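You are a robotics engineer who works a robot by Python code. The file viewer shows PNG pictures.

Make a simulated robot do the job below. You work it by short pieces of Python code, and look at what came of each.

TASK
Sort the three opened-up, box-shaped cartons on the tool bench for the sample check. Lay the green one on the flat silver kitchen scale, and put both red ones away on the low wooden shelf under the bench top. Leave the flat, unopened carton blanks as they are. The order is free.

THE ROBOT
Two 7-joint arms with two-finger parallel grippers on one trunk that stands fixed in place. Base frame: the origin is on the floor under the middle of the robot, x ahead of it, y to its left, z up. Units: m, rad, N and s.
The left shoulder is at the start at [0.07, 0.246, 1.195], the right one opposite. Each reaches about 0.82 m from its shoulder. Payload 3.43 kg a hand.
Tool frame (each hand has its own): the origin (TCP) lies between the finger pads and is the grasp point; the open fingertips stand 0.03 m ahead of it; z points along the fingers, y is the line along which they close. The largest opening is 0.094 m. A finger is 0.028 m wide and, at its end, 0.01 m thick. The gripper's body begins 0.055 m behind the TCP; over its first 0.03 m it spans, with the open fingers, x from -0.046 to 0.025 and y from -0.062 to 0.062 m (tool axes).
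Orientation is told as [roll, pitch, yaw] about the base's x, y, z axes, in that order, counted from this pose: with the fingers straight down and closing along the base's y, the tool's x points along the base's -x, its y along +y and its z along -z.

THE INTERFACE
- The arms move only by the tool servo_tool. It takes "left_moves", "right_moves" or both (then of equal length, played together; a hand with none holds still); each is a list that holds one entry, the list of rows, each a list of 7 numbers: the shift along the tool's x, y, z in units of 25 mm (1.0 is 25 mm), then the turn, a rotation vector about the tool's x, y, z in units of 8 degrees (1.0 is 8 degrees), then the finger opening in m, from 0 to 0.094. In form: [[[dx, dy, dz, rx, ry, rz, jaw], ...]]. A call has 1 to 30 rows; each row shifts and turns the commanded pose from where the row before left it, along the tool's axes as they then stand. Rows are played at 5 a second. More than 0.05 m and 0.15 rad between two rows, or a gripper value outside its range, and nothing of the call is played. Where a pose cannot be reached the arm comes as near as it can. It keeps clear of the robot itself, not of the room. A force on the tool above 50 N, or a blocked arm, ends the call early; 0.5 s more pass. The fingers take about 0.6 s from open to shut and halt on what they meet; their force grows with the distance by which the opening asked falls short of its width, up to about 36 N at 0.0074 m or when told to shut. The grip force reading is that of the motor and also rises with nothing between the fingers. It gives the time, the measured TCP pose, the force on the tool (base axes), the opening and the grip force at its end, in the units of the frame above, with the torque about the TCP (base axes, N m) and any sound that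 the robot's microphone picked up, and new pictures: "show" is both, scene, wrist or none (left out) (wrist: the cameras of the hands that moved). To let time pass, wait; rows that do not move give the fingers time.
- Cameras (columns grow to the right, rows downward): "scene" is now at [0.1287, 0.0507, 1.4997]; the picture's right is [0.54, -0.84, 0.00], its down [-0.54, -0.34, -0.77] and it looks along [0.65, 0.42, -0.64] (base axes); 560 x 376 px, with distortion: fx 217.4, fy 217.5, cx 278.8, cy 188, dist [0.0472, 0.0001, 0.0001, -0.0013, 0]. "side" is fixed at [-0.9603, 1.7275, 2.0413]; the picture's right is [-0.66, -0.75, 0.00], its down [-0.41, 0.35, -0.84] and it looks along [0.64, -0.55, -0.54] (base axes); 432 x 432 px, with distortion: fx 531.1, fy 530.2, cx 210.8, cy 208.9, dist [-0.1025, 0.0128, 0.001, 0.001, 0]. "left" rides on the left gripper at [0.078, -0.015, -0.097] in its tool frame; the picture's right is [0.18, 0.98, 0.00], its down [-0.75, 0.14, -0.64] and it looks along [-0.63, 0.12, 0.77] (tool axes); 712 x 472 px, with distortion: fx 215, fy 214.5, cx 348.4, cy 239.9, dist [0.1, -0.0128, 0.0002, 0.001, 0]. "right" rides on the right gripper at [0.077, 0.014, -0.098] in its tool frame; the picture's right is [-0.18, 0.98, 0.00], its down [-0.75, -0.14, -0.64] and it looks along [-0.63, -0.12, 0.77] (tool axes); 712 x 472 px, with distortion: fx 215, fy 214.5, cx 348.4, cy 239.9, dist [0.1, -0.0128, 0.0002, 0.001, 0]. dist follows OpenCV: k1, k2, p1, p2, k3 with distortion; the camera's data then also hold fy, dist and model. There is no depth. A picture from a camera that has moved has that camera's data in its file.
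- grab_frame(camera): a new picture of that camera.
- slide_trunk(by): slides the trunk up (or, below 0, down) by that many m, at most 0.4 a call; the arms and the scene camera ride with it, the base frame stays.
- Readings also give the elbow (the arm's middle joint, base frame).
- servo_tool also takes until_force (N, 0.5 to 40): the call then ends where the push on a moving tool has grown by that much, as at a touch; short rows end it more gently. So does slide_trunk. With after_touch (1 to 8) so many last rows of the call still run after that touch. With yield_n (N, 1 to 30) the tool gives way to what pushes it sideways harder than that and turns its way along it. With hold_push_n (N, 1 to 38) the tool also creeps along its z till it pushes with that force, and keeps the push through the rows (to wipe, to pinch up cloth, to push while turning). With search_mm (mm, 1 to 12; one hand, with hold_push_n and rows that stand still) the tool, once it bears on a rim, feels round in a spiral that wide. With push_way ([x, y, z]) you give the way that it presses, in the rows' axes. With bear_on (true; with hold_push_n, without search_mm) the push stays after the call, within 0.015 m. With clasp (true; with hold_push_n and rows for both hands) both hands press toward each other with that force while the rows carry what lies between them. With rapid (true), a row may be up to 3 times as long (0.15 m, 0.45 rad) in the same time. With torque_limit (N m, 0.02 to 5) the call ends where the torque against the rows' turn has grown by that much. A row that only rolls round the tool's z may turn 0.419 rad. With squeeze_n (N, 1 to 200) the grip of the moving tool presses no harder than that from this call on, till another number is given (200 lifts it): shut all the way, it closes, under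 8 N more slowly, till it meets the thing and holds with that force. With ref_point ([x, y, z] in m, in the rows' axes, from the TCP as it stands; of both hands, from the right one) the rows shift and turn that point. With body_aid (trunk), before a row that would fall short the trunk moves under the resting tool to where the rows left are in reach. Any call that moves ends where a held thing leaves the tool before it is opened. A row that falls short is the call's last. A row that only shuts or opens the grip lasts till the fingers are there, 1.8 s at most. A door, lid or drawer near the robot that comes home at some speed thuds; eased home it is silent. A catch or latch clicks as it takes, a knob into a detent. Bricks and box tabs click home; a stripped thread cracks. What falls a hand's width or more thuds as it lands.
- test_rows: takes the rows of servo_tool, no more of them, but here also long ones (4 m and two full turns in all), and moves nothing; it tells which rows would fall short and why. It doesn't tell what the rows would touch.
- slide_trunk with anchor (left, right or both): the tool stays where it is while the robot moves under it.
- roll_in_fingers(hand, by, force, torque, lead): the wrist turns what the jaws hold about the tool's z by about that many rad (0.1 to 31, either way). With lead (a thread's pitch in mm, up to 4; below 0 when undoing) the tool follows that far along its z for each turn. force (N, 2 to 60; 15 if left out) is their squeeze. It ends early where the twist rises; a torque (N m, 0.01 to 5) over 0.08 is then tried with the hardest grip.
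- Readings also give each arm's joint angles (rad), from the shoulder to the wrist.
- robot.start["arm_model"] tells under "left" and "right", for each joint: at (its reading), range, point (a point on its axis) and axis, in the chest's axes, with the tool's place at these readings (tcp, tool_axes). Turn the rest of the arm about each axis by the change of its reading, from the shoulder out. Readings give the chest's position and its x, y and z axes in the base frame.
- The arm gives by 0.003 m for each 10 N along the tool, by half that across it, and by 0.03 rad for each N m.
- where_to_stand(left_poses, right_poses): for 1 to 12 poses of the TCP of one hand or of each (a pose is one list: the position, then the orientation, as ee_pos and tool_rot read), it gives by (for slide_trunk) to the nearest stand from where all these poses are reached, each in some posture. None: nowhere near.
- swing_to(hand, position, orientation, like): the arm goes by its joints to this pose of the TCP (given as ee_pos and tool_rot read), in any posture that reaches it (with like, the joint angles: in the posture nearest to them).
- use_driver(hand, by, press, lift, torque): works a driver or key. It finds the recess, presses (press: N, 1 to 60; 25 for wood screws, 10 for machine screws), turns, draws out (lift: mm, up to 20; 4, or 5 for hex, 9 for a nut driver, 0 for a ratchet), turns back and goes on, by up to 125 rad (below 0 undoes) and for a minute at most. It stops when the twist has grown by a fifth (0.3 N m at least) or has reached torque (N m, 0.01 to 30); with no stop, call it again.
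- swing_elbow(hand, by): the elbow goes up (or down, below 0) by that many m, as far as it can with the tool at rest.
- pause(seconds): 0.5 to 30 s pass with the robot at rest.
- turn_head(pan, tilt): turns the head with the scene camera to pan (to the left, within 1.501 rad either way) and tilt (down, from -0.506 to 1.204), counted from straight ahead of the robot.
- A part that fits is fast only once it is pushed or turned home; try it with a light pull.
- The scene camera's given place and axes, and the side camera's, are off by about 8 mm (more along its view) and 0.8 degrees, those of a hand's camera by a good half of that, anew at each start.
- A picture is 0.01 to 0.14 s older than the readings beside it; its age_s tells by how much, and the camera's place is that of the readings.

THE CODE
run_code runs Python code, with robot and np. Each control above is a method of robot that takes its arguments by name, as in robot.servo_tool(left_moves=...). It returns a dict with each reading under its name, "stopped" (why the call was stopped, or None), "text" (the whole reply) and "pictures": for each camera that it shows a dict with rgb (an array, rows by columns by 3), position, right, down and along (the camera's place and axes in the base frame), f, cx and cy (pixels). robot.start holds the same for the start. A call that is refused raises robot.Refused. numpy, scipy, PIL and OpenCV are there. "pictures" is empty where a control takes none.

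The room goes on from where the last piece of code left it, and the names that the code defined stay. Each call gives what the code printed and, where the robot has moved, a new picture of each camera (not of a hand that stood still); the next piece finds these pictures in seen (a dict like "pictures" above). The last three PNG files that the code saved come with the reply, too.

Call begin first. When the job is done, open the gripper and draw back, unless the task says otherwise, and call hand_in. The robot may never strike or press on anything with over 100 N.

Request:
begin()

```text
The code runs in /workdir/runs/start0.
time: 0.0
left_ee_pos: [0.3309, 0.4957, 1.1412]
left_tool_rot: [0.0, -0.001, -0.001]
left_wrist_force: [-0.5, -0.5, 0.0]
left_moment: [0.05, -0.02, -0.02]
left_opening: 0.0941
left_finger_force: 0.0
left_joint angles: [2.681, -0.241, -1.051, 2.016, 0.953, -1.36, -0.855]
left_elbow: [0.2086, 0.2059, 1.4441]
right_ee_pos: [0.4173, 0.0774, 1.1803]
right_tool_rot: [0.002, -0.001, -0.001]
right_wrist_force: [1.0, 0.5, -0.3]
right_moment: [0.0, -0.07, -0.03]
right_opening: 0.094
right_finger_force: 0.0
right_joint angles: [2.489, -0.019, 1.079, 1.463, 2.087, 1.618, -2.506]
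right_elbow: [0.2576, -0.2143, 1.4157]
trunk travel left (down, up): [-0.775, 0.065]
chest position: [0.0005, 0.0006, 1.1954]
chest axes: [[1.0, -0.0002, -0.0001], [0.0002, 1.0, -0.0002], [0.0001, 0.0002, 1.0]]
head pan, tilt: [0.572, 0.691]
at 0 s; pictures: scene, right, left, side
```

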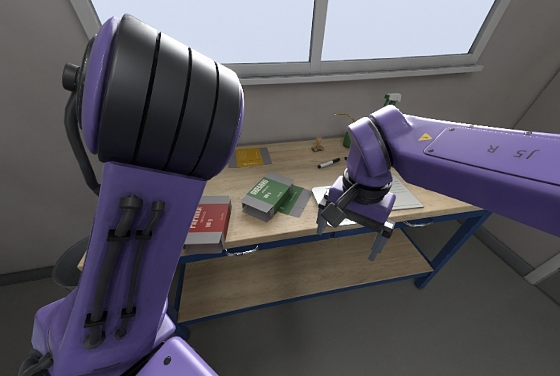

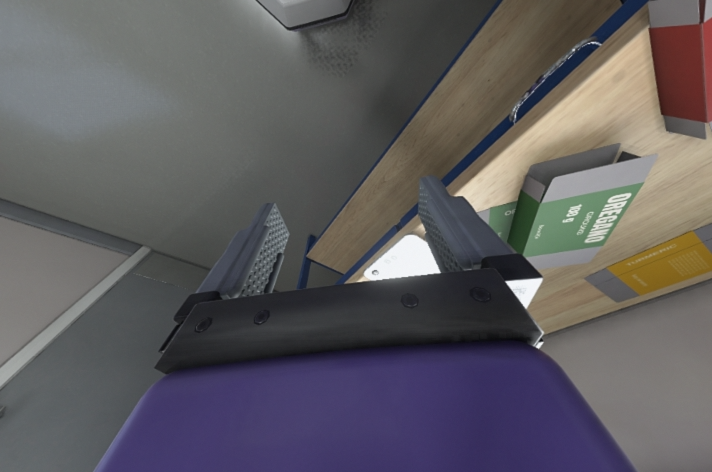

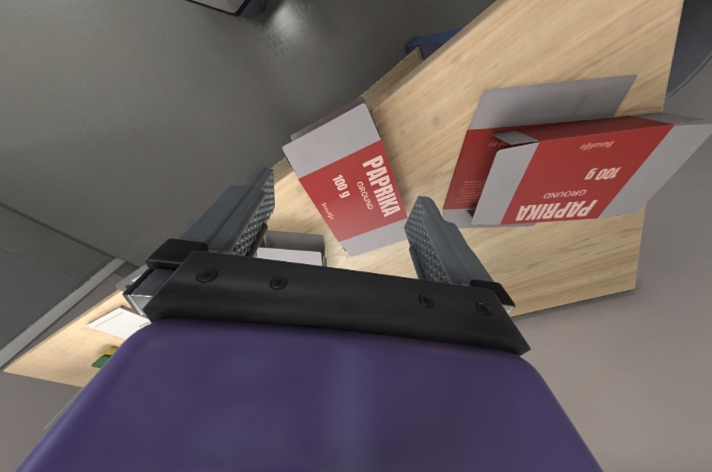

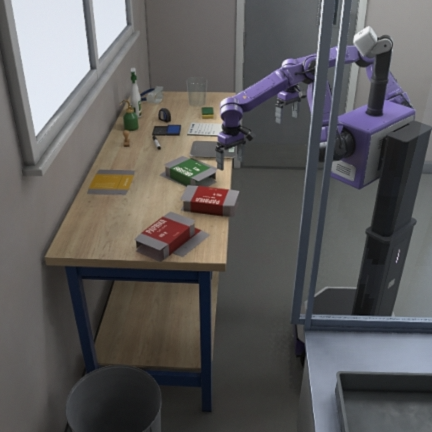

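```python
from PIL import Image
import cv2, json
s=robot.start
print(s.keys())
for k,v in s['pictures'].items():
    print(k,{a:(b if a!='rgb' else b.shape) for a,b in v.items()})
print(s['arm_model'])
def save(p,name,scale=2,crop=None):
    im=Image.fromarray(p['rgb'] if isinstance(p,dict) else p)
    if crop: im=im.crop(crop)
    im=im.resize((int(im.width*scale),int(im.height*scale)),Image.LANCZOS)
    im.save(name)
save(s['pictures']['side'],'a.png',4,(30,50,280,330))
save(s['pictures']['scene'],'b.png',3,(130,80,520,340))
```

```text
dict_keys(['stopped', 'text', 'time', 'left_ee_pos', 'left_tool_rot', 'left_wrist_force', 'left_moment', 'left_opening', 'left_finger_force', 'left_joint angles', 'left_elbow', 'right_ee_pos', 'right_tool_rot', 'right_wrist_force', 'right_moment', 'right_opening', 'right_finger_force', 'right_joint angles', 'right_elbow', 'trunk travel left (down, up)', 'chest position', 'chest axes', 'head pan, tilt', 'pictures', 'arm_model'])
scene {'position': array([0.1287, 0.0507, 1.4997]), 'right': array([ 5.408e-01, -8.411e-01,  1.000e-04]), 'down': array([-0.5364, -0.3449, -0.7703]), 'along': array([ 0.6479,  0.4165, -0.6377]), 'f': 217.4, 'cx': 278.8, 'cy': 188.0, 'fy': 217.5, 'dist': array([ 0.0472,  0.0001,  0.0001, -0.0013,  0.    ]), 'model': 'radial', 'age_s': 0.036, 'rgb': (376, 560, 3)}
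right {'position': array([0.3402, 0.092 , 1.277 ]), 'right': array([0.1843, 0.9828, 0.0019]), 'down': array([ 0.7531, -0.1425,  0.6422]), 'along': array([ 0.6315, -0.1169, -0.7665]), 'f': 215.0, 'cx': 348.4, 'cy': 239.9, 'fy': 214.5, 'dist': array([ 0.1   , -0.0128,  0.0002,  0.001 ,  0.    ]), 'model': 'radial', 'age_s': 0.029, 'rgb': (472, 712, 3)}
left {'position': array([0.2518, 0.4797, 1.2372]), 'right': array([-0.1832,  0.983 ,  0.0012]), 'down': array([0.7533, 0.1397, 0.6427]), 'along': array([ 0.6316,  0.1187, -0.7661]), 'f': 215.0, 'cx': 348.4, 'cy': 239.9, 'fy': 214.5, 'dist': array([ 0.1   , -0.0128,  0.0002,  0.001 ,  0.    ]), 'model': 'radial', 'age_s': 0.029, 'rgb': (472, 712, 3)}
side {'position': array([-0.9603,  1.7275,  2.0413]), 'right': array([-0.6565, -0.7543,  0.    ]), 'down': array([-0.4065,  0.3538, -0.8424]), 'along': array([ 0.6354, -0.553 , -0.5389]), 'f': 531.1, 'cx': 210.8, 'cy': 208.9, 'fy': 530.2, 'dist': array([-0.1025,  0.0128,  0.001 ,  0.001 ,  0.    ]), 'model': 'radial', 'age_s': 0.029, 'rgb': (432, 432, 3)}
{'left': {'at': [2.68065, -0.24033, -1.05051, 2.0162, 0.95312, -1.35874, -0.85504], 'range': [[-1.15192, 2.96706], [-0.40143, 2.56563], [-2.56563, 2.56563], [0.03491, 2.51327], [-2.86234, 2.86234], [-2.86234, 2.86234], [-3.00197, 3.00197]], 'point': [[0.0699, 0.1769, 0.0001], [0.0699, 0.2461, 0.0001], [0.1074, 0.2254, 0.0757], [0.2108, 0.2021, 0.2509], [0.2612, 0.2989, 0.2302], [0.3292, 0.4952, 0.1376], [0.3292, 0.4953, 0.0826]], 'axis': [[0.0, -1.0, -0.0002], [-0.8957, -0.0001, 0.4446], [-0.4318, 0.2381, -0.8699], [-0.7246, 0.4828, 0.4918], [-0.2987, -0.8631, 0.4072], [0.6524, -0.5692, 0.5004], [-0.0008, -0.0006, 1.0]], 'slides': [False, False, False, False, False, False, False], 'tcp': [0.3293, 0.4953, -0.0524], 'tool_axes': [[-1.0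, 0.0011, -0.0008], [0.0011, 1.0, 0.0006], [0.0008, 0.0006, -1.0]]}, 'right': {'at': [2.48814, -0.01955, 1.07949, 1.46276, 2.08672, 1.6174, -2.50559], 'range': [[-1.15192, 2.96706], [-0.40143, 2.56563], [-2.56563, 2.56563], [0.03491, 2.51327], [-2.86234, 2.86234], [-2.86234, 2.86234], [-3.00197, 3.00197]], 'point': [[0.0699, -0.1773, 0.0001], [0.0699, -0.2465, 0.0], [0.1226, -0.2448, 0.069], [0.2566, -0.2147, 0.221], [0.3191, -0.1229, 0.2226], [0.4164, 0.0769, 0.1741], [0.4164, 0.077, 0.1191]], 'axis': [[0.0, -1.0, -0.0002], [0.7941, 0.0001, -0.6078], [0.6077, 0.0195, 0.7939], [-0.7057, 0.4716, 0.5287], [0.4275, 0.8785, -0.213], [-0.5132, 0.6979, -0.4996], [0.0014, 0.0018, -1.0]], 'slides': [False, False, False, False, False, False, False], 'tcp': [0.4166, 0.0773, -0.0159], 'tool_axes': [[-1.0, 0.0008, -0.0014], [0.0008, 1.0, 0.0018], [0.0014, 0.0018, -1.0]]}}
at 0 s; pictures: a.png, b.png
```

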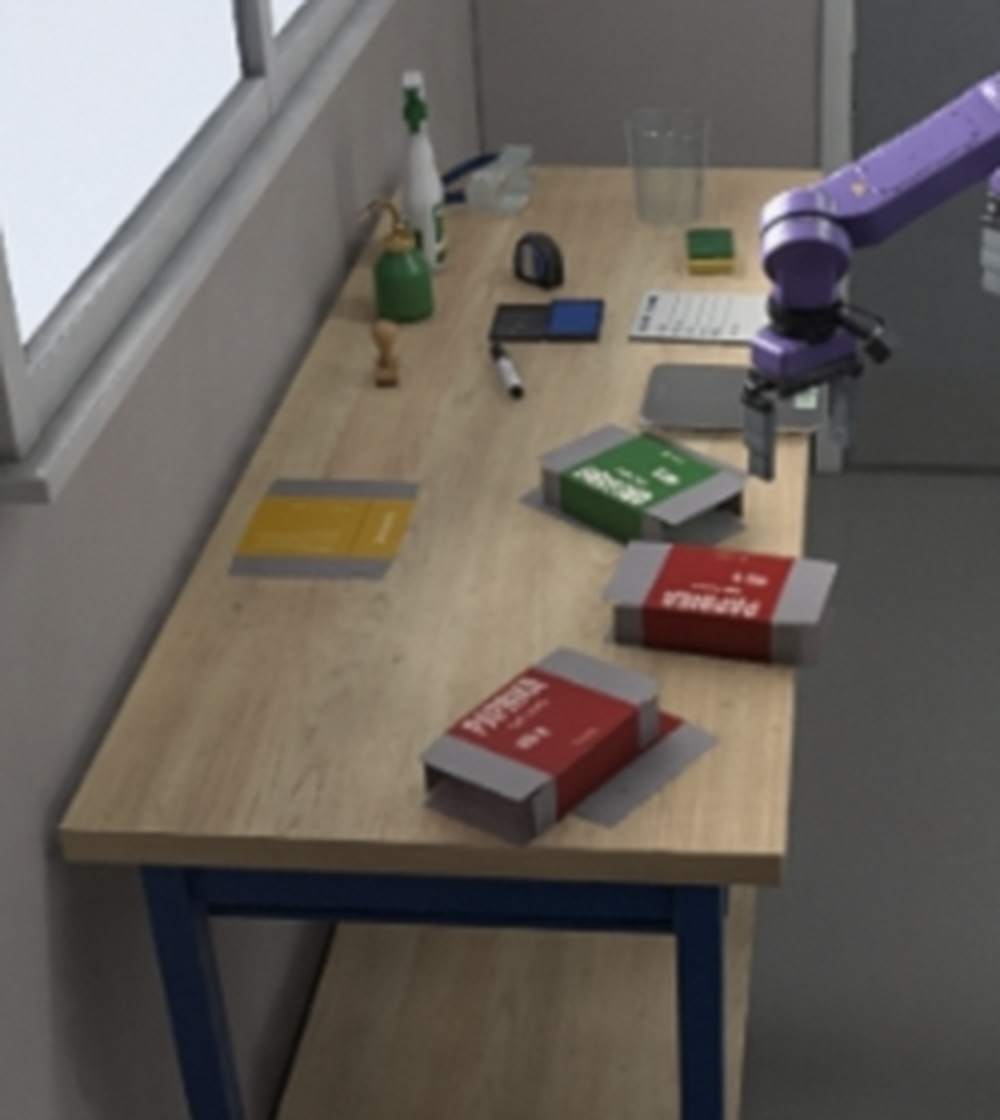

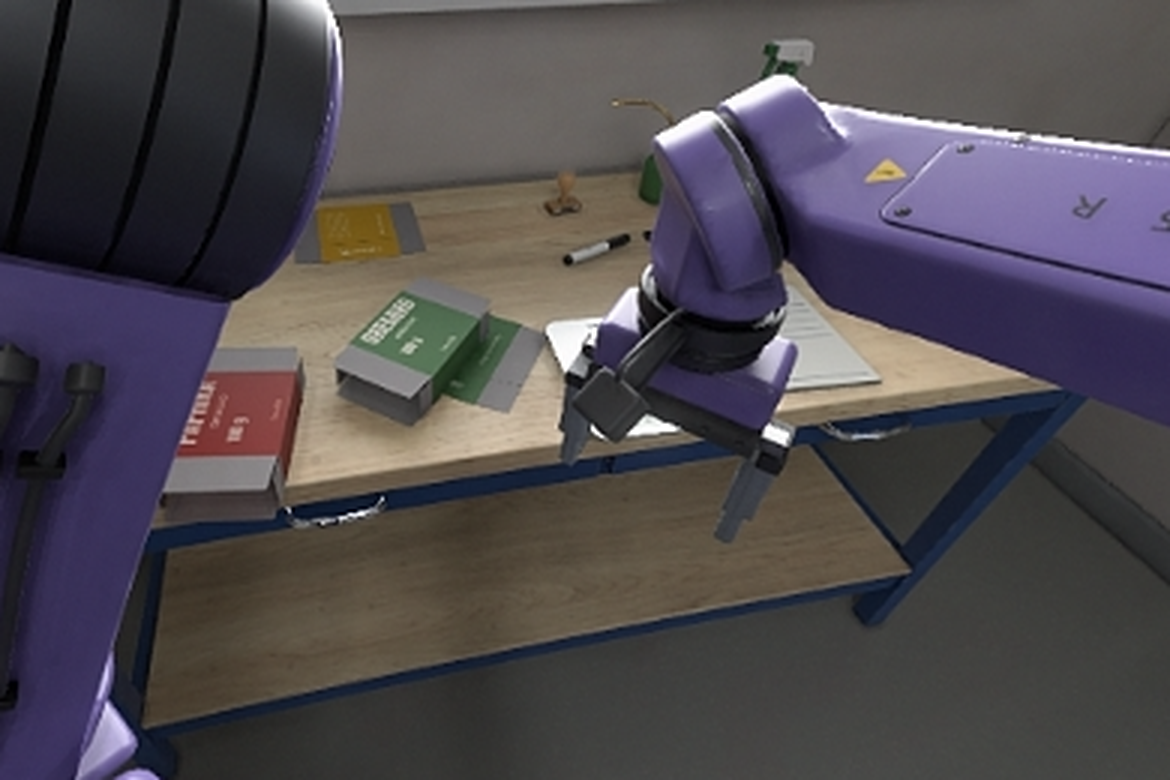

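```python
from scipy.spatial.transform import Rotation as Rot
def Kd(p):
    return np.array([[p['f'],0,p['cx']],[0,p.get('fy',p['f']),p['cy']],[0,0,1.]]),np.array(p['dist'],float)
def Rc(p): return np.array([p['right'],p['down'],p['along']]).T
def ray(p,uv):
    K,d=Kd(p)
    n=cv2.undistortPointsIter(np.array([[uv]],float),K,d,None,None,(cv2.TERM_CRITERIA_COUNT|cv2.TERM_CRITERIA_EPS,100,1e-9))[0,0]
    v=Rc(p)@np.array([n[0],n[1],1.]); return np.array(p['position']),v/np.linalg.norm(v)
def onz(p,uv,z):
    o,v=ray(p,uv); return o+v*(z-o[2])/v[2]
def proj(p,X):
    K,d=Kd(p); X=np.atleast_2d(X).astype(float)
    c=(X-np.array(p['position']))@Rc(p)
    return cv2.projectPoints(c,np.zeros(3),np.zeros(3),K,d)[0][:,0]
def tri(*obs):
    A=np.zeros((3,3));b=np.zeros(3);rs=[]
    for p,uv in obs:
        o,v=ray(p,uv);M=np.eye(3)-np.outer(v,v);A+=M;b+=M@o;rs.append((o,M))
    X=np.linalg.solve(A,b)
    return X,[float(np.linalg.norm(M@(X-o))) for o,M in rs]
np.set_printoptions(precision=4,suppress=True)
P0=s['pictures']
save(P0['left'],'a.png',3,(250,50,712,330))
save(P0['right'],'b.png',3,(340,0,712,340))
```

```text
at 0 s; pictures: a.png, b.png
```

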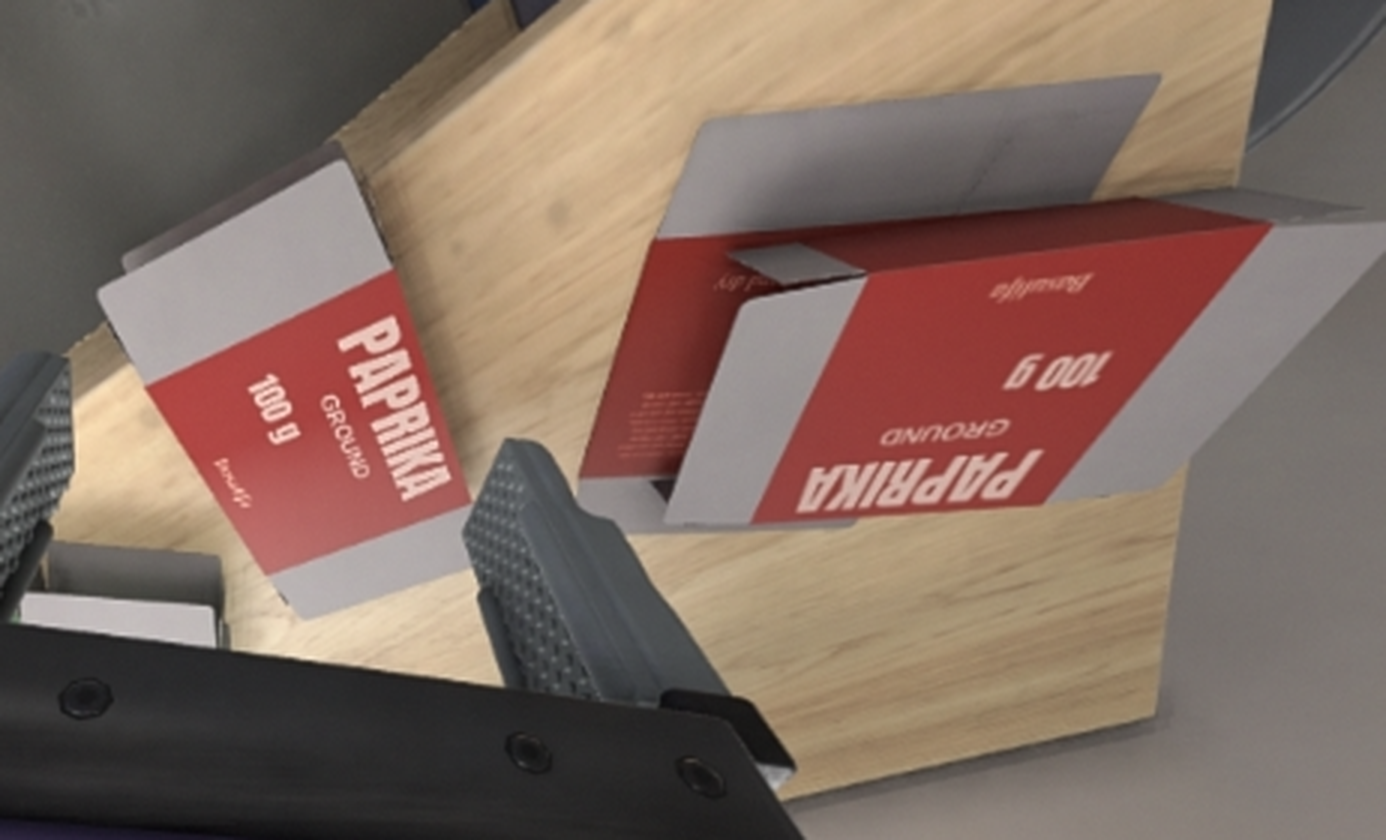

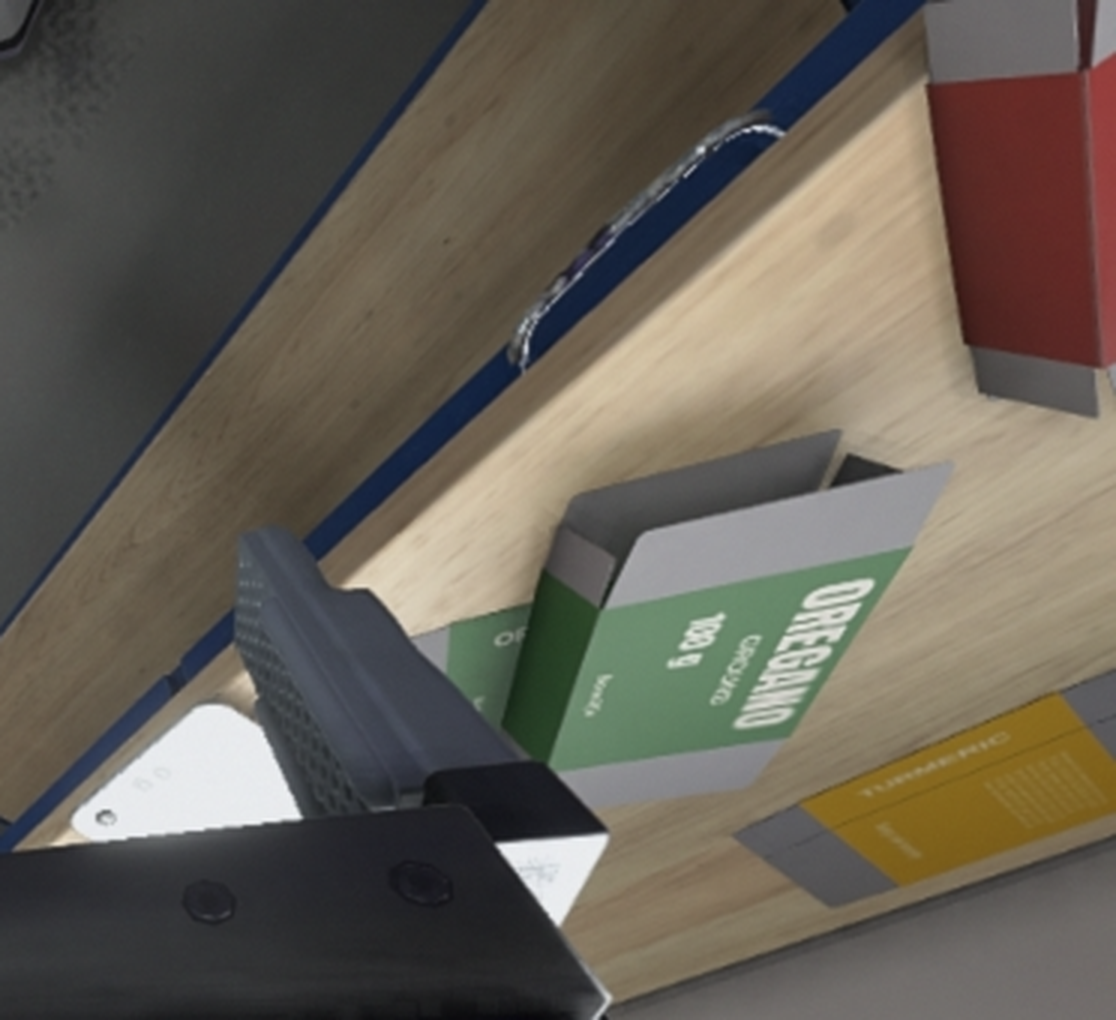

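```python
def cr(uv,off,sc): return ((uv[0]+.5)/sc-.5+off[0],(uv[1]+.5)/sc-.5+off[1])
L=lambda *uv:(P0['left'],cr(uv,(250,50),3))
Rr=lambda *uv:(P0['right'],cr(uv,(340,0),3))
Sc=lambda *uv:(P0['scene'],cr(uv,(130,80),3))
Si=lambda *uv:(P0['side'],cr(uv,(30,50),4))
print('redA')
print(tri(L(148,386),Si(790,553),Sc(280,454),Rr(1088,70)))
print(tri(L(270,574),Si(672,544),Sc(299,372),Rr(1102,367)))
print(tri(L(393,268),Si(772,625)))
print(tri(L(470,502),Si(643,613)))
print('green')
print(tri(Rr(603,608),Sc(431,375),Si(718,470)))
print(tri(Rr(912,547),Sc(352,345),Si(645,515)))
print(tri(Rr(782,740),Sc(403,292),Si(558,473)))
print(tri(Rr(548,770),Sc(481,320),Si(638,433)))
print('redB')
print(tri(L(866,275),Si(634,697)))
print(tri(L(1273,225),Si(555,776)))
print(tri(L(1043,505),Si(448,741)))
print(tri(L(751,522),Si(537,667)))
print('blank red')
print(tri(L(703,120),Si(718,740)))
print(tri(L(1162,73),Si(610,826)))
print('bench corner', tri(L(1157,715),Si(62,826)))
```

```text
redA
(array([0.4042, 0.4415, 0.9448]), [0.011796387794485486, 0.007588564238908521, 0.008261828756318855, 0.002965683277537242])
(array([0.5116, 0.5162, 0.9399]), [0.008666185128713682, 0.003176301477074152, 0.008509777376177632, 0.0033781784967147855])
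(array([0.3293, 0.5391, 0.9322]), [0.0038910509824630806, 0.0038910509824629674])
(array([0.4393, 0.6162, 0.9271]), [0.000469331880159722, 0.0004693318801599581])
green
(array([0.6012, 0.3784, 0.9394]), [0.0037120406646297035, 0.00377772622918517, 0.00011863553944146858])
(array([0.5881, 0.4972, 0.9393]), [0.0031278323151552904, 0.006929200968309481, 0.0073515033996816035])
(array([0.7226, 0.5096, 0.938 ]), [0.0018475451807916207, 0.0033142162088629903, 0.005008852949070423])
(array([0.7316, 0.3858, 0.9379]), [0.0015087590325319447, 0.0017922052465461711, 0.0005114591449541955])
redB
(array([0.303 , 0.7304, 0.9429]), [0.007075418439645639, 0.007075418439645688])
(array([0.2635, 0.8572, 0.9399]), [0.0014768646876933758, 0.0014768646876933667])
(array([0.3826, 0.893 , 0.9351]), [0.0041055022671602, 0.00410550226716018])
(array([0.4181, 0.7633, 0.9382]), [0.0006371506069144086, 0.0006371506069144243])
blank red
(array([0.2651, 0.6629, 0.8858]), [0.005263792311642958, 0.005263792311643155])
(array([0.2271, 0.8246, 0.8887]), [0.003325094816299372, 0.00332509481629939])
bench corner (array([0.5569, 1.1957, 0.8883]), [0.0032556980810511302, 0.003255698081051136])
at 0 s; pictures: none, as the robot has not moved
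```

```python
zb=0.89
for n,o in [('near-left front corner',Si(783,853)),('near-left back',Si(62,826)),('front edge',Si(809,440)),('front edge sc',Sc(300,492)),('front edge sc',Sc(900,398)),('front edge sc',Sc(1050,380)),
  ('front R',Rr(915,50)),('front R',Rr(400,575)),
  ('scale',Si(640,425)),('scale',Si(655,365)),('scale',Si(825,428)),('scale sc',Sc(545,322)),('scale sc',Sc(598,438)),('scale R',Rr(215,700)),('scale R',Rr(68,822)),
  ('paper',Si(630,340)),('paper',Si(645,291)),('paper sc',Sc(882,382)),
  ('gblank',Sc(547,333)),('gblank',Sc(510,412)),('gblank',Si(521,497)),('pen',Sc(567,260)),('pen',Sc(628,238))]:
    print(n,onz(*o,zb))
print('shelf')
for z in (0.2,0.25,0.3,0.35):
    print(z,onz(*Sc(145,728),z),onz(*Sc(908,570),z),onz(P0['side'],(213,372),z),onz(P0['side'],(97,366),z))
r=robot.turn_head(pan=0.55,tilt=0.95)
print(r['text'])
```

```text
near-left front corner [0.1011 0.7366 0.89  ]
near-left back [0.5494 1.1973 0.89  ]
front edge [0.6576 0.1878 0.89  ]
front edge sc [0.414  0.4292 0.89  ]
front edge sc [ 0.9369 -0.1128  0.89  ]
front edge sc [ 1.0754 -0.2651  0.89  ]
front R [0.3902 0.4314 0.89  ]
front R [0.5836 0.2902 0.89  ]
scale [0.8187 0.3133 0.89  ]
scale [0.9362 0.1936 0.89  ]
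scale [0.6679 0.1521 0.89  ]
scale sc [0.8318 0.3317 0.89  ]
scale sc [0.6666 0.1799 0.89  ]
scale R [0.6654 0.177  0.89  ]
scale R [0.783  0.0479 0.89  ]
paper [1.0158 0.1699 0.89  ]
paper [1.1264 0.0548 0.89  ]
paper sc [ 0.957  -0.0911  0.89  ]
gblank [0.8107 0.3182 0.89  ]
gblank [0.6462 0.2895 0.89  ]
gblank [0.7682 0.5266 0.89  ]
pen [0.9984 0.3732 0.89  ]
pen [1.1178 0.3128 0.89  ]
shelf
0.2 [0.2256 0.7452 0.2   ] [ 1.2939 -0.3574  0.2   ] [0.2051 0.7008 0.2   ] [0.5652 1.0699 0.2   ]
0.25 [0.2219 0.7185 0.25  ] [ 1.2491 -0.3417  0.25  ] [0.1735 0.7287 0.25  ] [0.5238 1.0878 0.25  ]
0.3 [0.2182 0.6918 0.3   ] [ 1.2043 -0.326   0.3   ] [0.1418 0.7565 0.3   ] [0.4824 1.1056 0.3   ]
0.35 [0.2145 0.6651 0.35  ] [ 1.1595 -0.3103  0.35  ] [0.1102 0.7844 0.35  ] [0.4409 1.1235 0.35  ]
time: 1.2
left_ee_pos: [0.3308, 0.4958, 1.1412]
left_tool_rot: [0.0, -0.001, -0.001]
left_wrist_force: [-0.1, -0.7, 0.0]
left_moment: [-0.01, -0.05, -0.01]
left_opening: 0.0941
left_finger_force: 0.1
left_joint angles: [2.681, -0.241, -1.051, 2.016, 0.953, -1.36, -0.855]
left_elbow: [0.2086, 0.2059, 1.4441]
right_ee_pos: [0.4173, 0.0776, 1.1802]
right_tool_rot: [0.002, -0.001, 0.001]
right_wrist_force: [0.2, 0.9, -0.3]
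right_moment: [-0.02, -0.01, -0.02]
right_opening: 0.094
right_finger_force: 0.1
right_joint angles: [2.489, -0.019, 1.079, 1.463, 2.087, 1.618, -2.506]
right_elbow: [0.2569, -0.2156, 1.4181]
trunk travel left (down, up): [-0.775, 0.065]
chest position: [0.0006, 0.0006, 1.1954]
chest axes: [[1.0, 0.0, -0.0001], [0.0, 1.0, -0.0002], [0.0001, 0.0002, 1.0]]
head pan, tilt: [0.55, 0.951]
at 1 s; pictures: scene, side
```

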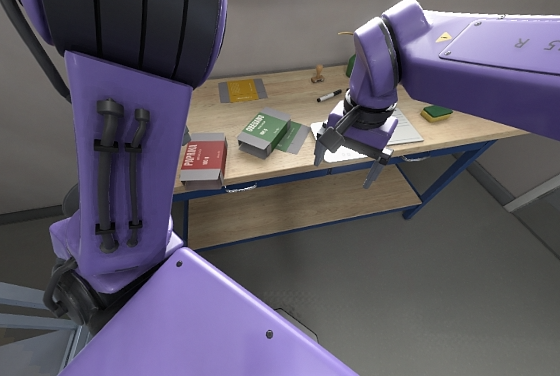

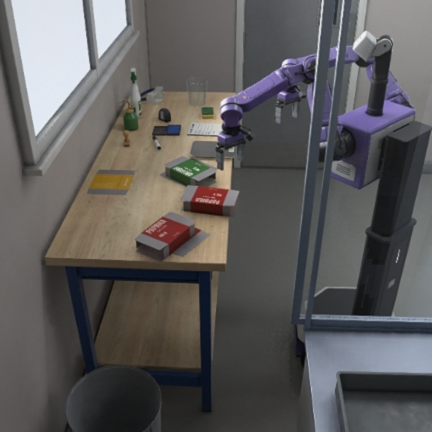

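```python
from scipy.optimize import least_squares
R0=np.diag([-1.,1,-1])
def rpy2R(r): return Rot.from_euler('xyz',r).as_matrix()@R0
def R2rpy(R): return Rot.from_matrix(R@R0).as_euler('xyz')
def toolR(yaw,tilt,roll=0):
    y,t=np.radians(yaw),np.radians(tilt)
    z=np.array([np.cos(y)*np.cos(t),np.sin(y)*np.cos(t),-np.sin(t)])
    x=np.array([np.cos(y)*np.sin(t),np.sin(y)*np.sin(t),np.cos(t)])
    return np.array([x,np.cross(z,x),z]).T@Rot.from_euler('z',roll,degrees=True).as_matrix()
AM=s['arm_model']
def fk(h,q,chest=(0,0,1.1954)):
    m=AM[h];R=np.eye(3);t=np.zeros(3);pts=[]
    for i in range(7):
        p=np.array(m['point'][i]);a=np.array(m['axis'][i]);a=a/np.linalg.norm(a)
        pts.append(R@p+t+chest)
        Ri=Rot.from_rotvec(a*(q[i]-m['at'][i])).as_matrix()
        t=R@(p-Ri@p)+t;R=R@Ri
    return R@np.array(m['tcp'])+t+chest,R@np.array(m['tool_axes']).T,np.array(pts)
def iks(h,p,R,chest=(0,0,1.1954),n=30,seed=0,q0=None):
    rg=np.array(AM[h]['range']);rng=np.random.default_rng(seed);out=[]
    for k in range(n):
        qs=rng.uniform(rg[:,0],rg[:,1]) if q0 is None else np.clip(q0,rg[:,0]+.06,rg[:,1]-.06)
        def f(q):
            a,b,_=fk(h,q,chest);return np.r_[a-p,0.2*Rot.from_matrix(b@R.T).as_rotvec(),0.0005*(q-(rg.mean(1) if q0 is None else q0))]
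        so=least_squares(f,np.clip(qs,rg[:,0]+.06,rg[:,1]-.06),bounds=(rg[:,0]+.05,rg[:,1]-.05),max_nfev=60)
        if np.linalg.norm(so.fun[:6])<1e-3: out.append(so.x)
        if q0 is not None: break
    return out
ST=r
print(fk('left',r['left_joint angles'])[0],fk('right',r['right_joint angles'])[0])
import time
t0=time.time()
for nm,p,R in [('look',(0.45,0.42,1.05),toolR(10,30)),('green',(0.575,0.377,0.915),toolR(4,25)),('redA',(0.38,0.425,0.915),toolR(35,25)),('redB',(0.425,0.74,0.915),toolR(106,25))]:
    print(nm,R2rpy(R))
    seen_=[]
    for q in iks('left',np.array(p),R,n=14):
        if any(np.abs(q-a).max()<.2 for a in seen_): continue
        seen_.append(q);print('  ',q.round(2),fk('left',q)[2][3].round(2))
print(time.time()-t0)
```

```text
[0.3292 0.4953 1.1434] [0.4167 0.077  1.1798]
look [ 0.      1.0472 -2.9671]
   [0.99 1.99 1.87 2.46 0.2  0.76 1.23] [-0.    0.52  1.25]
   [ 1.58  1.98  1.37  2.46 -2.41 -0.87 -1.78] [-0.02  0.52  1.19]
   [0.58 2.08 2.2  2.46 0.08 0.69 1.54] [0.02 0.51 1.31]
   [1.85 2.01 1.14 2.46 0.29 0.93 0.76] [-0.02  0.52  1.16]
   [ 2.43 -0.35 -0.72  2.46 -0.94  1.3  -2.69] [0.27 0.16 1.39]
green [ 0.      1.1345 -3.0718]
   [ 0.91  1.35  1.71  1.93 -0.35  0.75  1.51] [0.15 0.52 1.14]
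   [ 1.46  1.33  1.09  1.93 -0.41  0.77  1.69] [0.16 0.52 1.17]
   [ 1.14  1.35  1.45  1.93 -0.38  0.76  1.58] [0.15 0.52 1.15]
   [ 1.88 -0.35 -0.6   1.93 -0.5   1.29 -2.75] [0.34 0.16 1.26]
redA [ 0.      1.1345 -2.5307]
   [ 1.45  1.7   0.85  2.44 -0.8   1.58  1.57] [0.05 0.54 1.18]
   [ 1.72  1.75  0.59  2.44 -0.81  1.56  1.52] [0.04 0.53 1.17]
   [ 1.94 -0.35 -0.4   2.44 -0.04  1.49 -2.86] [0.34 0.16 1.27]
   [ 2.15  0.28 -0.26  2.44 -2.43 -1.72  0.66] [0.32 0.33 1.32]
   [ 2.17  2.12  0.25  2.44 -0.83  1.39  1.24] [-0.03  0.5   1.09]
redB [ 0.      1.1345 -1.2915]
   [ 0.92  1.24  1.83  1.15 -0.17  1.87  1.41] [0.17 0.51 1.13]
   [1.45 1.22 1.09 1.15 0.13 1.76 1.59] [0.19 0.51 1.17]
   [1.29 1.24 1.32 1.15 0.03 1.8  1.53] [0.18 0.51 1.15]
   [ 1.68  0.28 -0.72  1.15 -0.62 -0.74 -0.75] [0.34 0.34 1.2 ]
   [ 1.84  0.53 -0.36  1.15 -1.12 -1.02 -0.5 ] [0.31 0.4  1.23]
   [1.69 1.15 0.7  1.15 0.34 1.67 1.71] [0.21 0.5  1.19]
9.353416442871094
at 1 s; pictures: none, as the robot has not moved
```

```python
r=robot.turn_head(pan=1.5,tilt=0.6)
Pl=r['pictures']['scene']
save(Pl,'a.png',2)
save(P0['side'],'b.png',3,(220,0,432,432))
```

```text
at 3 s; pictures: scene, side, a.png, b.png
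```

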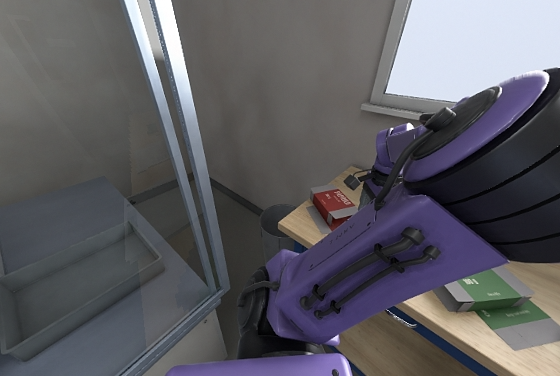

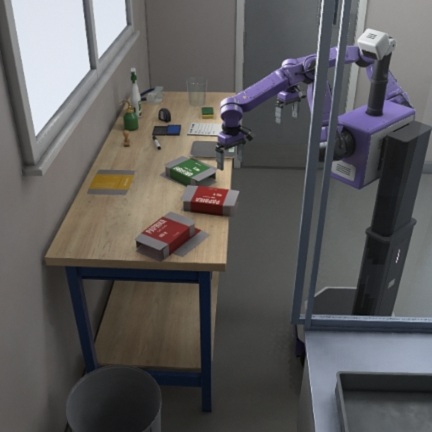

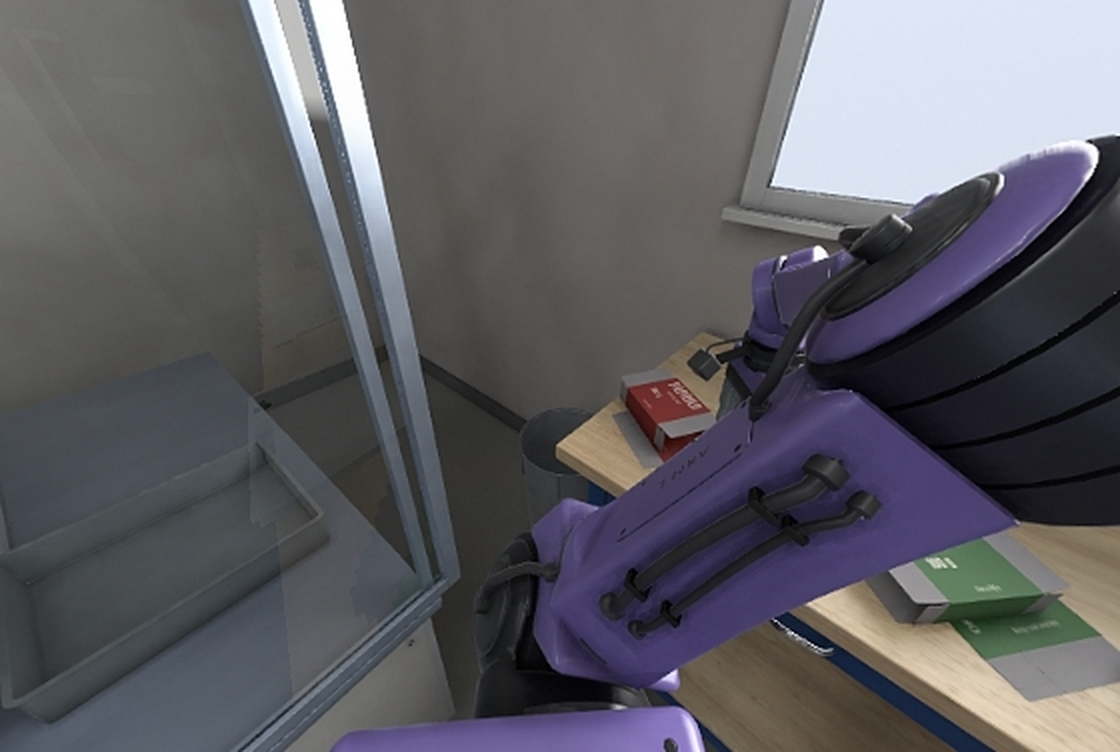

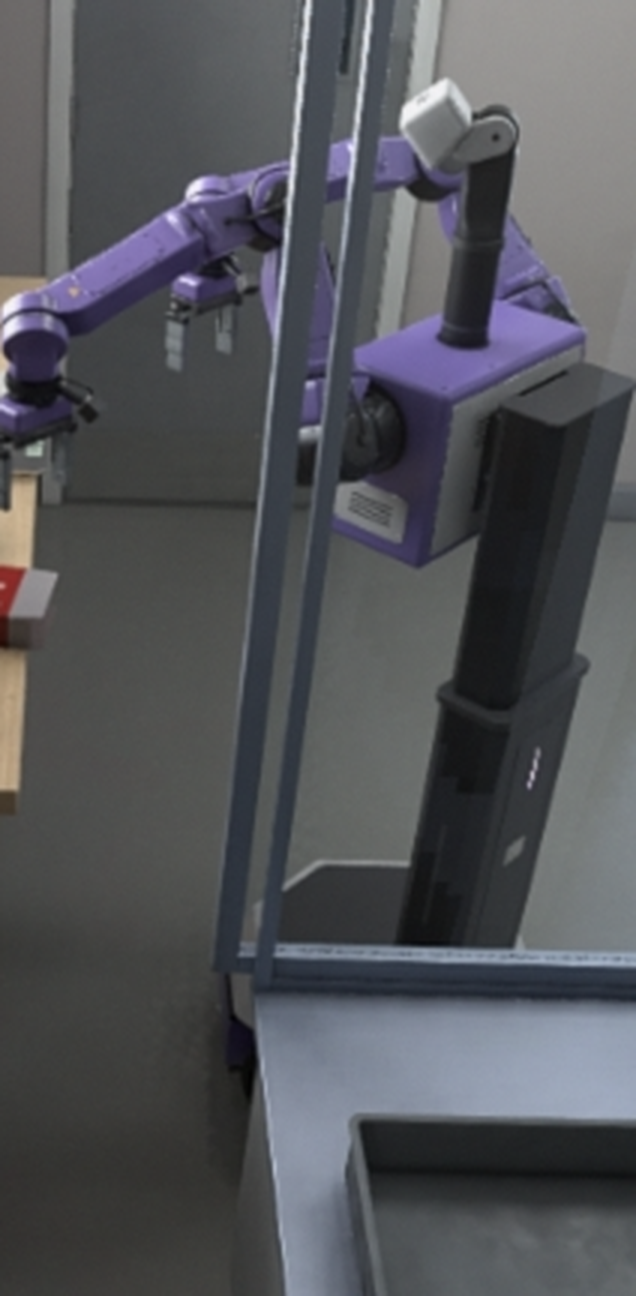

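```python
A=lambda *uv:(Pl,cr(uv,(0,0),2))
B=lambda *uv:(P0['side'],cr(uv,(220,0),3))
X,e=tri(A(457,582),B(217,968));print(X,e)
print(tri(A(328,520),B(352,1118)))
print(onz(*A(160,745),X[2]),onz(*B(630,975),X[2]))
print('bench corner',tri(A(557,445),Si(783,853)))
r=robot.turn_head(pan=0.55,tilt=0.8)
```

```text
[-0.1096  0.6024  0.6735] [0.0021092474370632934, 0.0021092474370633285]
(array([-0.3852,  0.7192,  0.7392]), [0.008343589483919967, 0.008343589483919972])
[-0.5086  0.3961  0.6735] [-0.4549  0.2375  0.6735]
bench corner (array([0.0995, 0.7415, 0.8957]), [0.003004191622445654, 0.003004191622445641])
at 4 s; pictures: scene, side
```

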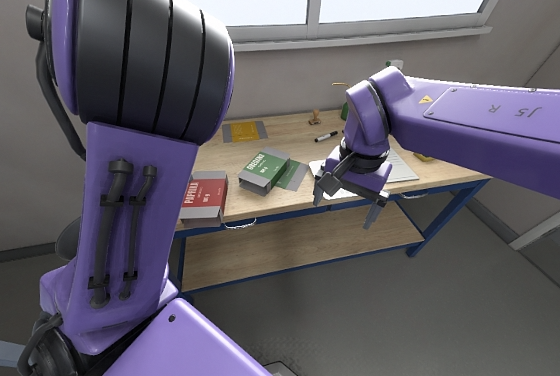

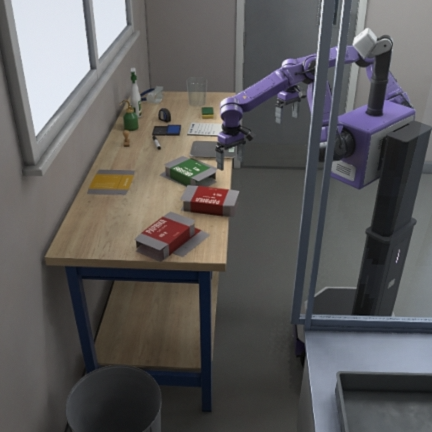

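```python
ST=r
def upd(r):
    global ST
    ST=r;return r
def pose(h): return np.array(ST[h+'_ee_pos']),rpy2R(ST[h+'_tool_rot'])
def mkrows(p0,Ra,p1,Rb,jaw,step=0.02,astep=5,n=None):
    rv=Rot.from_matrix(Ra.T@Rb).as_rotvec()
    if n is None: n=max(1,int(np.ceil(max(np.linalg.norm(p1-p0)/step,np.degrees(np.linalg.norm(rv))/astep))))
    rows=[]
    for k in range(n):
        Rk=Ra@Rot.from_rotvec(rv*k/n).as_matrix()
        rows.append(list(map(float,np.r_[Rk.T@(p1-p0)/n/0.025,np.degrees(rv/n)/8,jaw])))
    return rows
JAW={'left':0.094,'right':0.094}
def rep(h='left'):
    r=ST;p,R=pose(h);z=R[:,2]
    print(f"t{r['time']} {h} p{p} yaw {np.degrees(np.arctan2(z[1],z[0])):.1f} tilt {np.degrees(-np.arcsin(np.clip(z[2],-1,1))):.1f} yz {R[2,1]:.3f} F{r[h+'_wrist_force']} M{r[h+'_moment']} open {r[h+'_opening']} gf {r[h+'_finger_force']} q{np.round(r[h+'_joint angles'],2)} elb{r[h+'_elbow']} chest {r['chest position'][2]} stop {r['stopped']}")
    for l in r['text'].split('\n'):
        if any(w in l.lower() for w in ('sound','short','heard','click','thud')): print('   !!',l)
def goto(h,p=None,R=None,jaw=None,step=0.02,astep=5,quiet=False,**kw):
    p0,Ra=pose(h)
    p=p0 if p is None else np.array(p,float);R=Ra if R is None else R
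    if jaw is not None: JAW[h]=jaw
    rows=mkrows(p0,Ra,p,R,JAW[h],step,astep)
    for i in range(0,len(rows),30):
        r=upd(robot.servo_tool(**{h+'_moves':[rows[i:i+30]]},**kw))
        if r['stopped']: break
    if not quiet: rep(h)
    return r
def test(h,p,R,**kw):
    p0,Ra=pose(h)
    rows=mkrows(p0,Ra,np.array(p,float),R,JAW[h],0.04,8)
    print(robot.test_rows(**{h+'_moves':[rows[:30]]})['text'])
goto('right',(0.45,-0.12,1.18))
pl=np.array((0.47,0.42,1.10));Rl=toolR(10,35)
qs=iks('left',pl,Rl,q0=np.array([1.3,1.6,1.3,2.2,-0.2,0.8,1.3]));print(qs)
qa=np.array(ST['left_joint angles']);qb=qs[0]
for t in np.linspace(0,1,9):
    a,b,c=fk('left',qa+(qb-qa)*t);print(a,b[:,2].round(2),c[3].round(2),c[5].round(2))
```

```text
t7.2 right p[ 0.4506 -0.1209  1.1787] yaw 71.6 tilt 89.8 yz 0.003 F[-0.5, -0.8, -0.2] M[0.01, -0.01, -0.01] open 0.094 gf 0.0 q[ 2.62  0.49  0.84  1.8   1.94  1.63 -2.76] elb[0.2182, -0.3595, 1.4168] chest 1.1953 stop None
[array([1.486 , 1.8788, 1.6934, 2.389 , 0.6089, 1.0429, 0.6719])]
[0.329  0.4954 1.1429] [ 0. -0. -1.] [0.21 0.2  1.45] [0.33 0.5  1.33]
[0.3507 0.4295 0.9881] [-0.09 -0.21 -0.97] [0.25 0.27 1.42] [0.37 0.47 1.17]
[0.3461 0.3205 0.8861] [-0.11 -0.42 -0.9 ] [0.28 0.34 1.38] [0.37 0.4  1.06]
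[0.3478 0.2066 0.8529] [-0.03 -0.6  -0.8 ] [0.28 0.4  1.32] [0.35 0.32 1.  ]
[0.3766 0.1284 0.8762] [ 0.14 -0.71 -0.69] [0.26 0.45 1.27] [0.35 0.26 1.01]
[0.4296 0.1157 0.9291] [ 0.37 -0.7  -0.61] [0.22 0.49 1.23] [0.36 0.25 1.05]
[0.4819 0.1755 0.9871] [ 0.62 -0.54 -0.57] [0.16 0.52 1.2 ] [0.36 0.28 1.1 ]
[0.5017 0.2897 1.0417] [ 0.78 -0.24 -0.57] [0.09 0.54 1.19] [0.35 0.34 1.15]
[0.47 0.42 1.1 ] [ 0.81  0.14 -0.57] [0.01 0.53 1.2 ] [0.32 0.39 1.21]
at 7 s; pictures: scene, right, side
```

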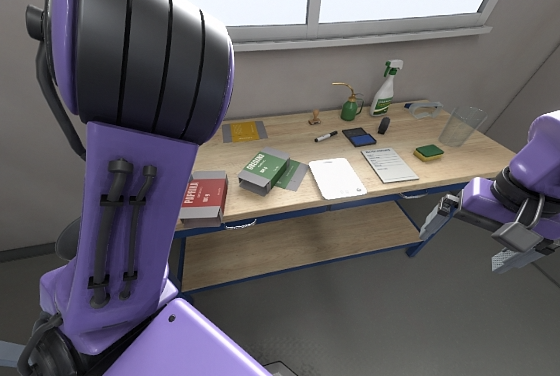

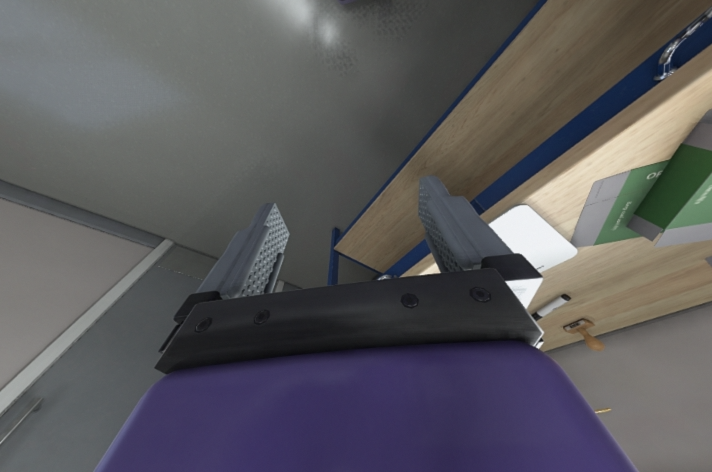

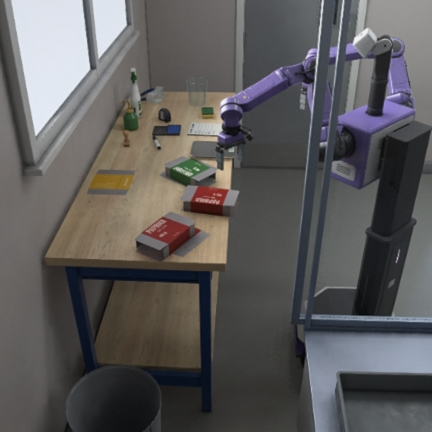

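```python
pl=np.array((0.50,0.42,1.12));Rl=toolR(10,35)
def ik_el(h,p,R,q0,ex=None,chest=(0,0,1.1954)):
    rg=np.array(AM[h]['range'])
    def f(q):
        a,b,c=fk(h,q,chest);return np.r_[a-p,0.2*Rot.from_matrix(b@R.T).as_rotvec(),0.0002*(q-q0),(0.01*(c[3]-ex) if ex is not None else [])]
    so=least_squares(f,np.clip(q0,rg[:,0]+.06,rg[:,1]-.06),bounds=(rg[:,0]+.05,rg[:,1]-.05),max_nfev=100)
    return so.x,np.linalg.norm(so.fun[:6])
qb,e=ik_el('left',pl,Rl,np.array([1.3,1.6,1.3,2.2,-0.2,0.8,1.3]),np.array([0.08,0.52,1.3]));print(qb,e)
wa=fk('left',qa)[2][5];wb=fk('left',qb)[2][5]
way=[]
for t in (0.25,0.5,0.75):
    qi=qa+(qb-qa)*t;w=wa+(wb-wa)*t+np.array([0,0,0.05])
    so=least_squares(lambda x:np.r_[fk('left',np.r_[x,qi[4:]])[2][5]-w,0.01*(x-qi[:4])],qi[:4])
    way.append(np.r_[so.x,qi[4:]])
way.append(qb)
prev=qa
for q in way:
    print(q.round(2))
    for t in (0.33,0.66,1):
        a,b,c=fk('left',prev+(q-prev)*t);print('   ',a,b[:,2].round(2),c[3].round(2),c[5].round(2))
    prev=q
```

```text
[0.6237 1.9181 2.5156 2.2874 0.7382 0.8808 0.8672] 2.279783504361071e-06
[ 3.04 -0.08 -0.77  2.03  0.9  -0.8  -0.42]
    [0.3652 0.4973 1.1502] [ 0.19  0.04 -0.98] [0.18 0.22 1.46] [0.33 0.49 1.34]
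    [0.4016 0.4955 1.1682] [ 0.37  0.07 -0.93] [0.15 0.23 1.47] [0.33 0.48 1.34]
    [0.4366 0.4901 1.1983] [ 0.54  0.11 -0.83] [0.12 0.24 1.48] [0.33 0.47 1.36]
[ 2.23  1.75  1.4   2.12  0.85 -0.24  0.01]
    [0.5053 0.2217 1.0652] [ 0.38 -0.63 -0.67] [0.19 0.39 1.42] [0.43 0.34 1.19]
    [0.5196 0.1256 1.2354] [ 0.46 -0.89 -0.02] [0.17 0.5  1.29] [0.43 0.29 1.24]
    [0.4686 0.3526 1.4346] [ 0.69 -0.48  0.55] [0.05 0.54 1.18] [0.34 0.44 1.33]
[1.5  1.76 1.99 2.19 0.79 0.32 0.44]
    [0.4932 0.3608 1.4014] [ 0.81 -0.41  0.42] [0.05 0.54 1.19] [0.34 0.44 1.32]
    [0.5124 0.3677 1.3642] [ 0.91 -0.33  0.27] [0.04 0.54 1.2 ] [0.34 0.43 1.31]
    [0.5261 0.3732 1.3231] [ 0.97 -0.24  0.1 ] [0.04 0.54 1.21] [0.34 0.42 1.3 ]
[0.62 1.92 2.52 2.29 0.74 0.88 0.87]
    [0.5301 0.3943 1.2516] [ 0.98 -0.11 -0.14] [0.03 0.53 1.23] [0.34 0.42 1.28]
    [0.5209 0.4102 1.1838] [ 0.93  0.01 -0.37] [0.03 0.53 1.25] [0.34 0.41 1.25]
    [0.5  0.42 1.12] [ 0.81  0.14 -0.57] [0.04 0.52 1.28] [0.35 0.39 1.23]
at 7 s; pictures: none, as the robot has not moved
```

```python
def swing_q(h,q):
    ch=np.array(ST['chest position'])
    p,R,_=fk(h,q,ch)
    r=upd(robot.swing_to(hand=h,position=list(map(float,p)),orientation=list(map(float,R2rpy(R))),like=list(map(float,q))));rep(h)
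pl=np.array((0.54,0.42,1.12))
qb,e=ik_el('left',pl,Rl,np.array([1.3,1.6,1.3,2.2,-0.2,0.8,1.3]),np.array([0.12,0.52,1.25]));print(qb,e)
try:
    swing_q('left',qb)
except robot.Refused as ex: print('refused',ex)
```

```text
[0.7002 1.6576 2.5156 2.1518 0.6481 1.0718 0.6643] 8.607593912050711e-07
t13.0 left p[0.5407 0.4196 1.1207] yaw 10.3 tilt 34.7 yz -0.004 F[0.2, 0.4, 0.9] M[-0.02, 0.03, -0.04] open 0.0941 gf 0.0 q[1.2  1.63 2.02 2.15 0.61 1.1  0.64] elb[0.085, 0.5361, 1.2049] chest 1.2002 stop None
at 13 s; pictures: scene, left, side
```

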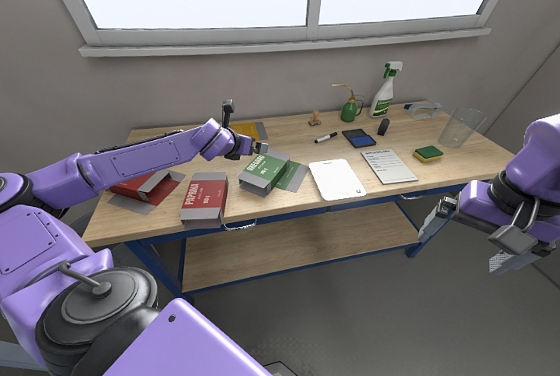

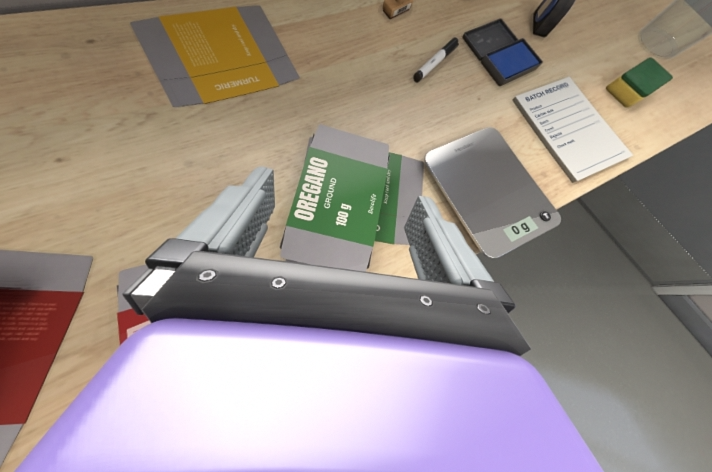

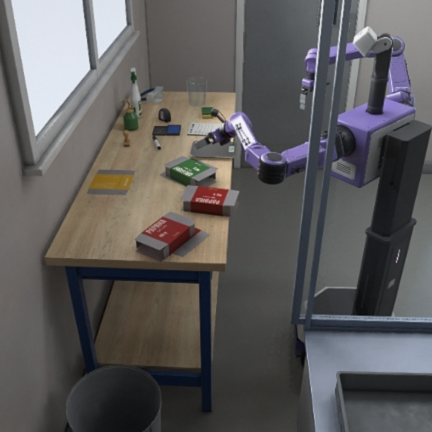

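```python
V={}
V['l1']=seen['left'];V['s1']=seen['scene']
upd(robot.slide_trunk(by=0.055));rep()
test('left',(0.39,0.44,1.03),toolR(35,30))
```

```text
t14.3 left p[0.5407 0.4221 1.1739] yaw 10.3 tilt 35.1 yz -0.005 F[0.5, -0.1, 0.1] M[-0.02, 0.01, 0.02] open 0.0941 gf 0.1 q[1.19 1.62 2.05 2.15 0.62 1.12 0.61] elb[0.0867, 0.5348, 1.2574] chest 1.2468 stop None
left hand would fall short: row 5, 6 (row 5: joint 4 at its end (1 is at the shoulder); short by 0.009 m and 0.017 rad; the last pose is in reach with the trunk moved by -0.3 m; with body_aid the robot looks for a place from which the rows are in reach)
at 14 s; pictures: scene, right, left, side
```

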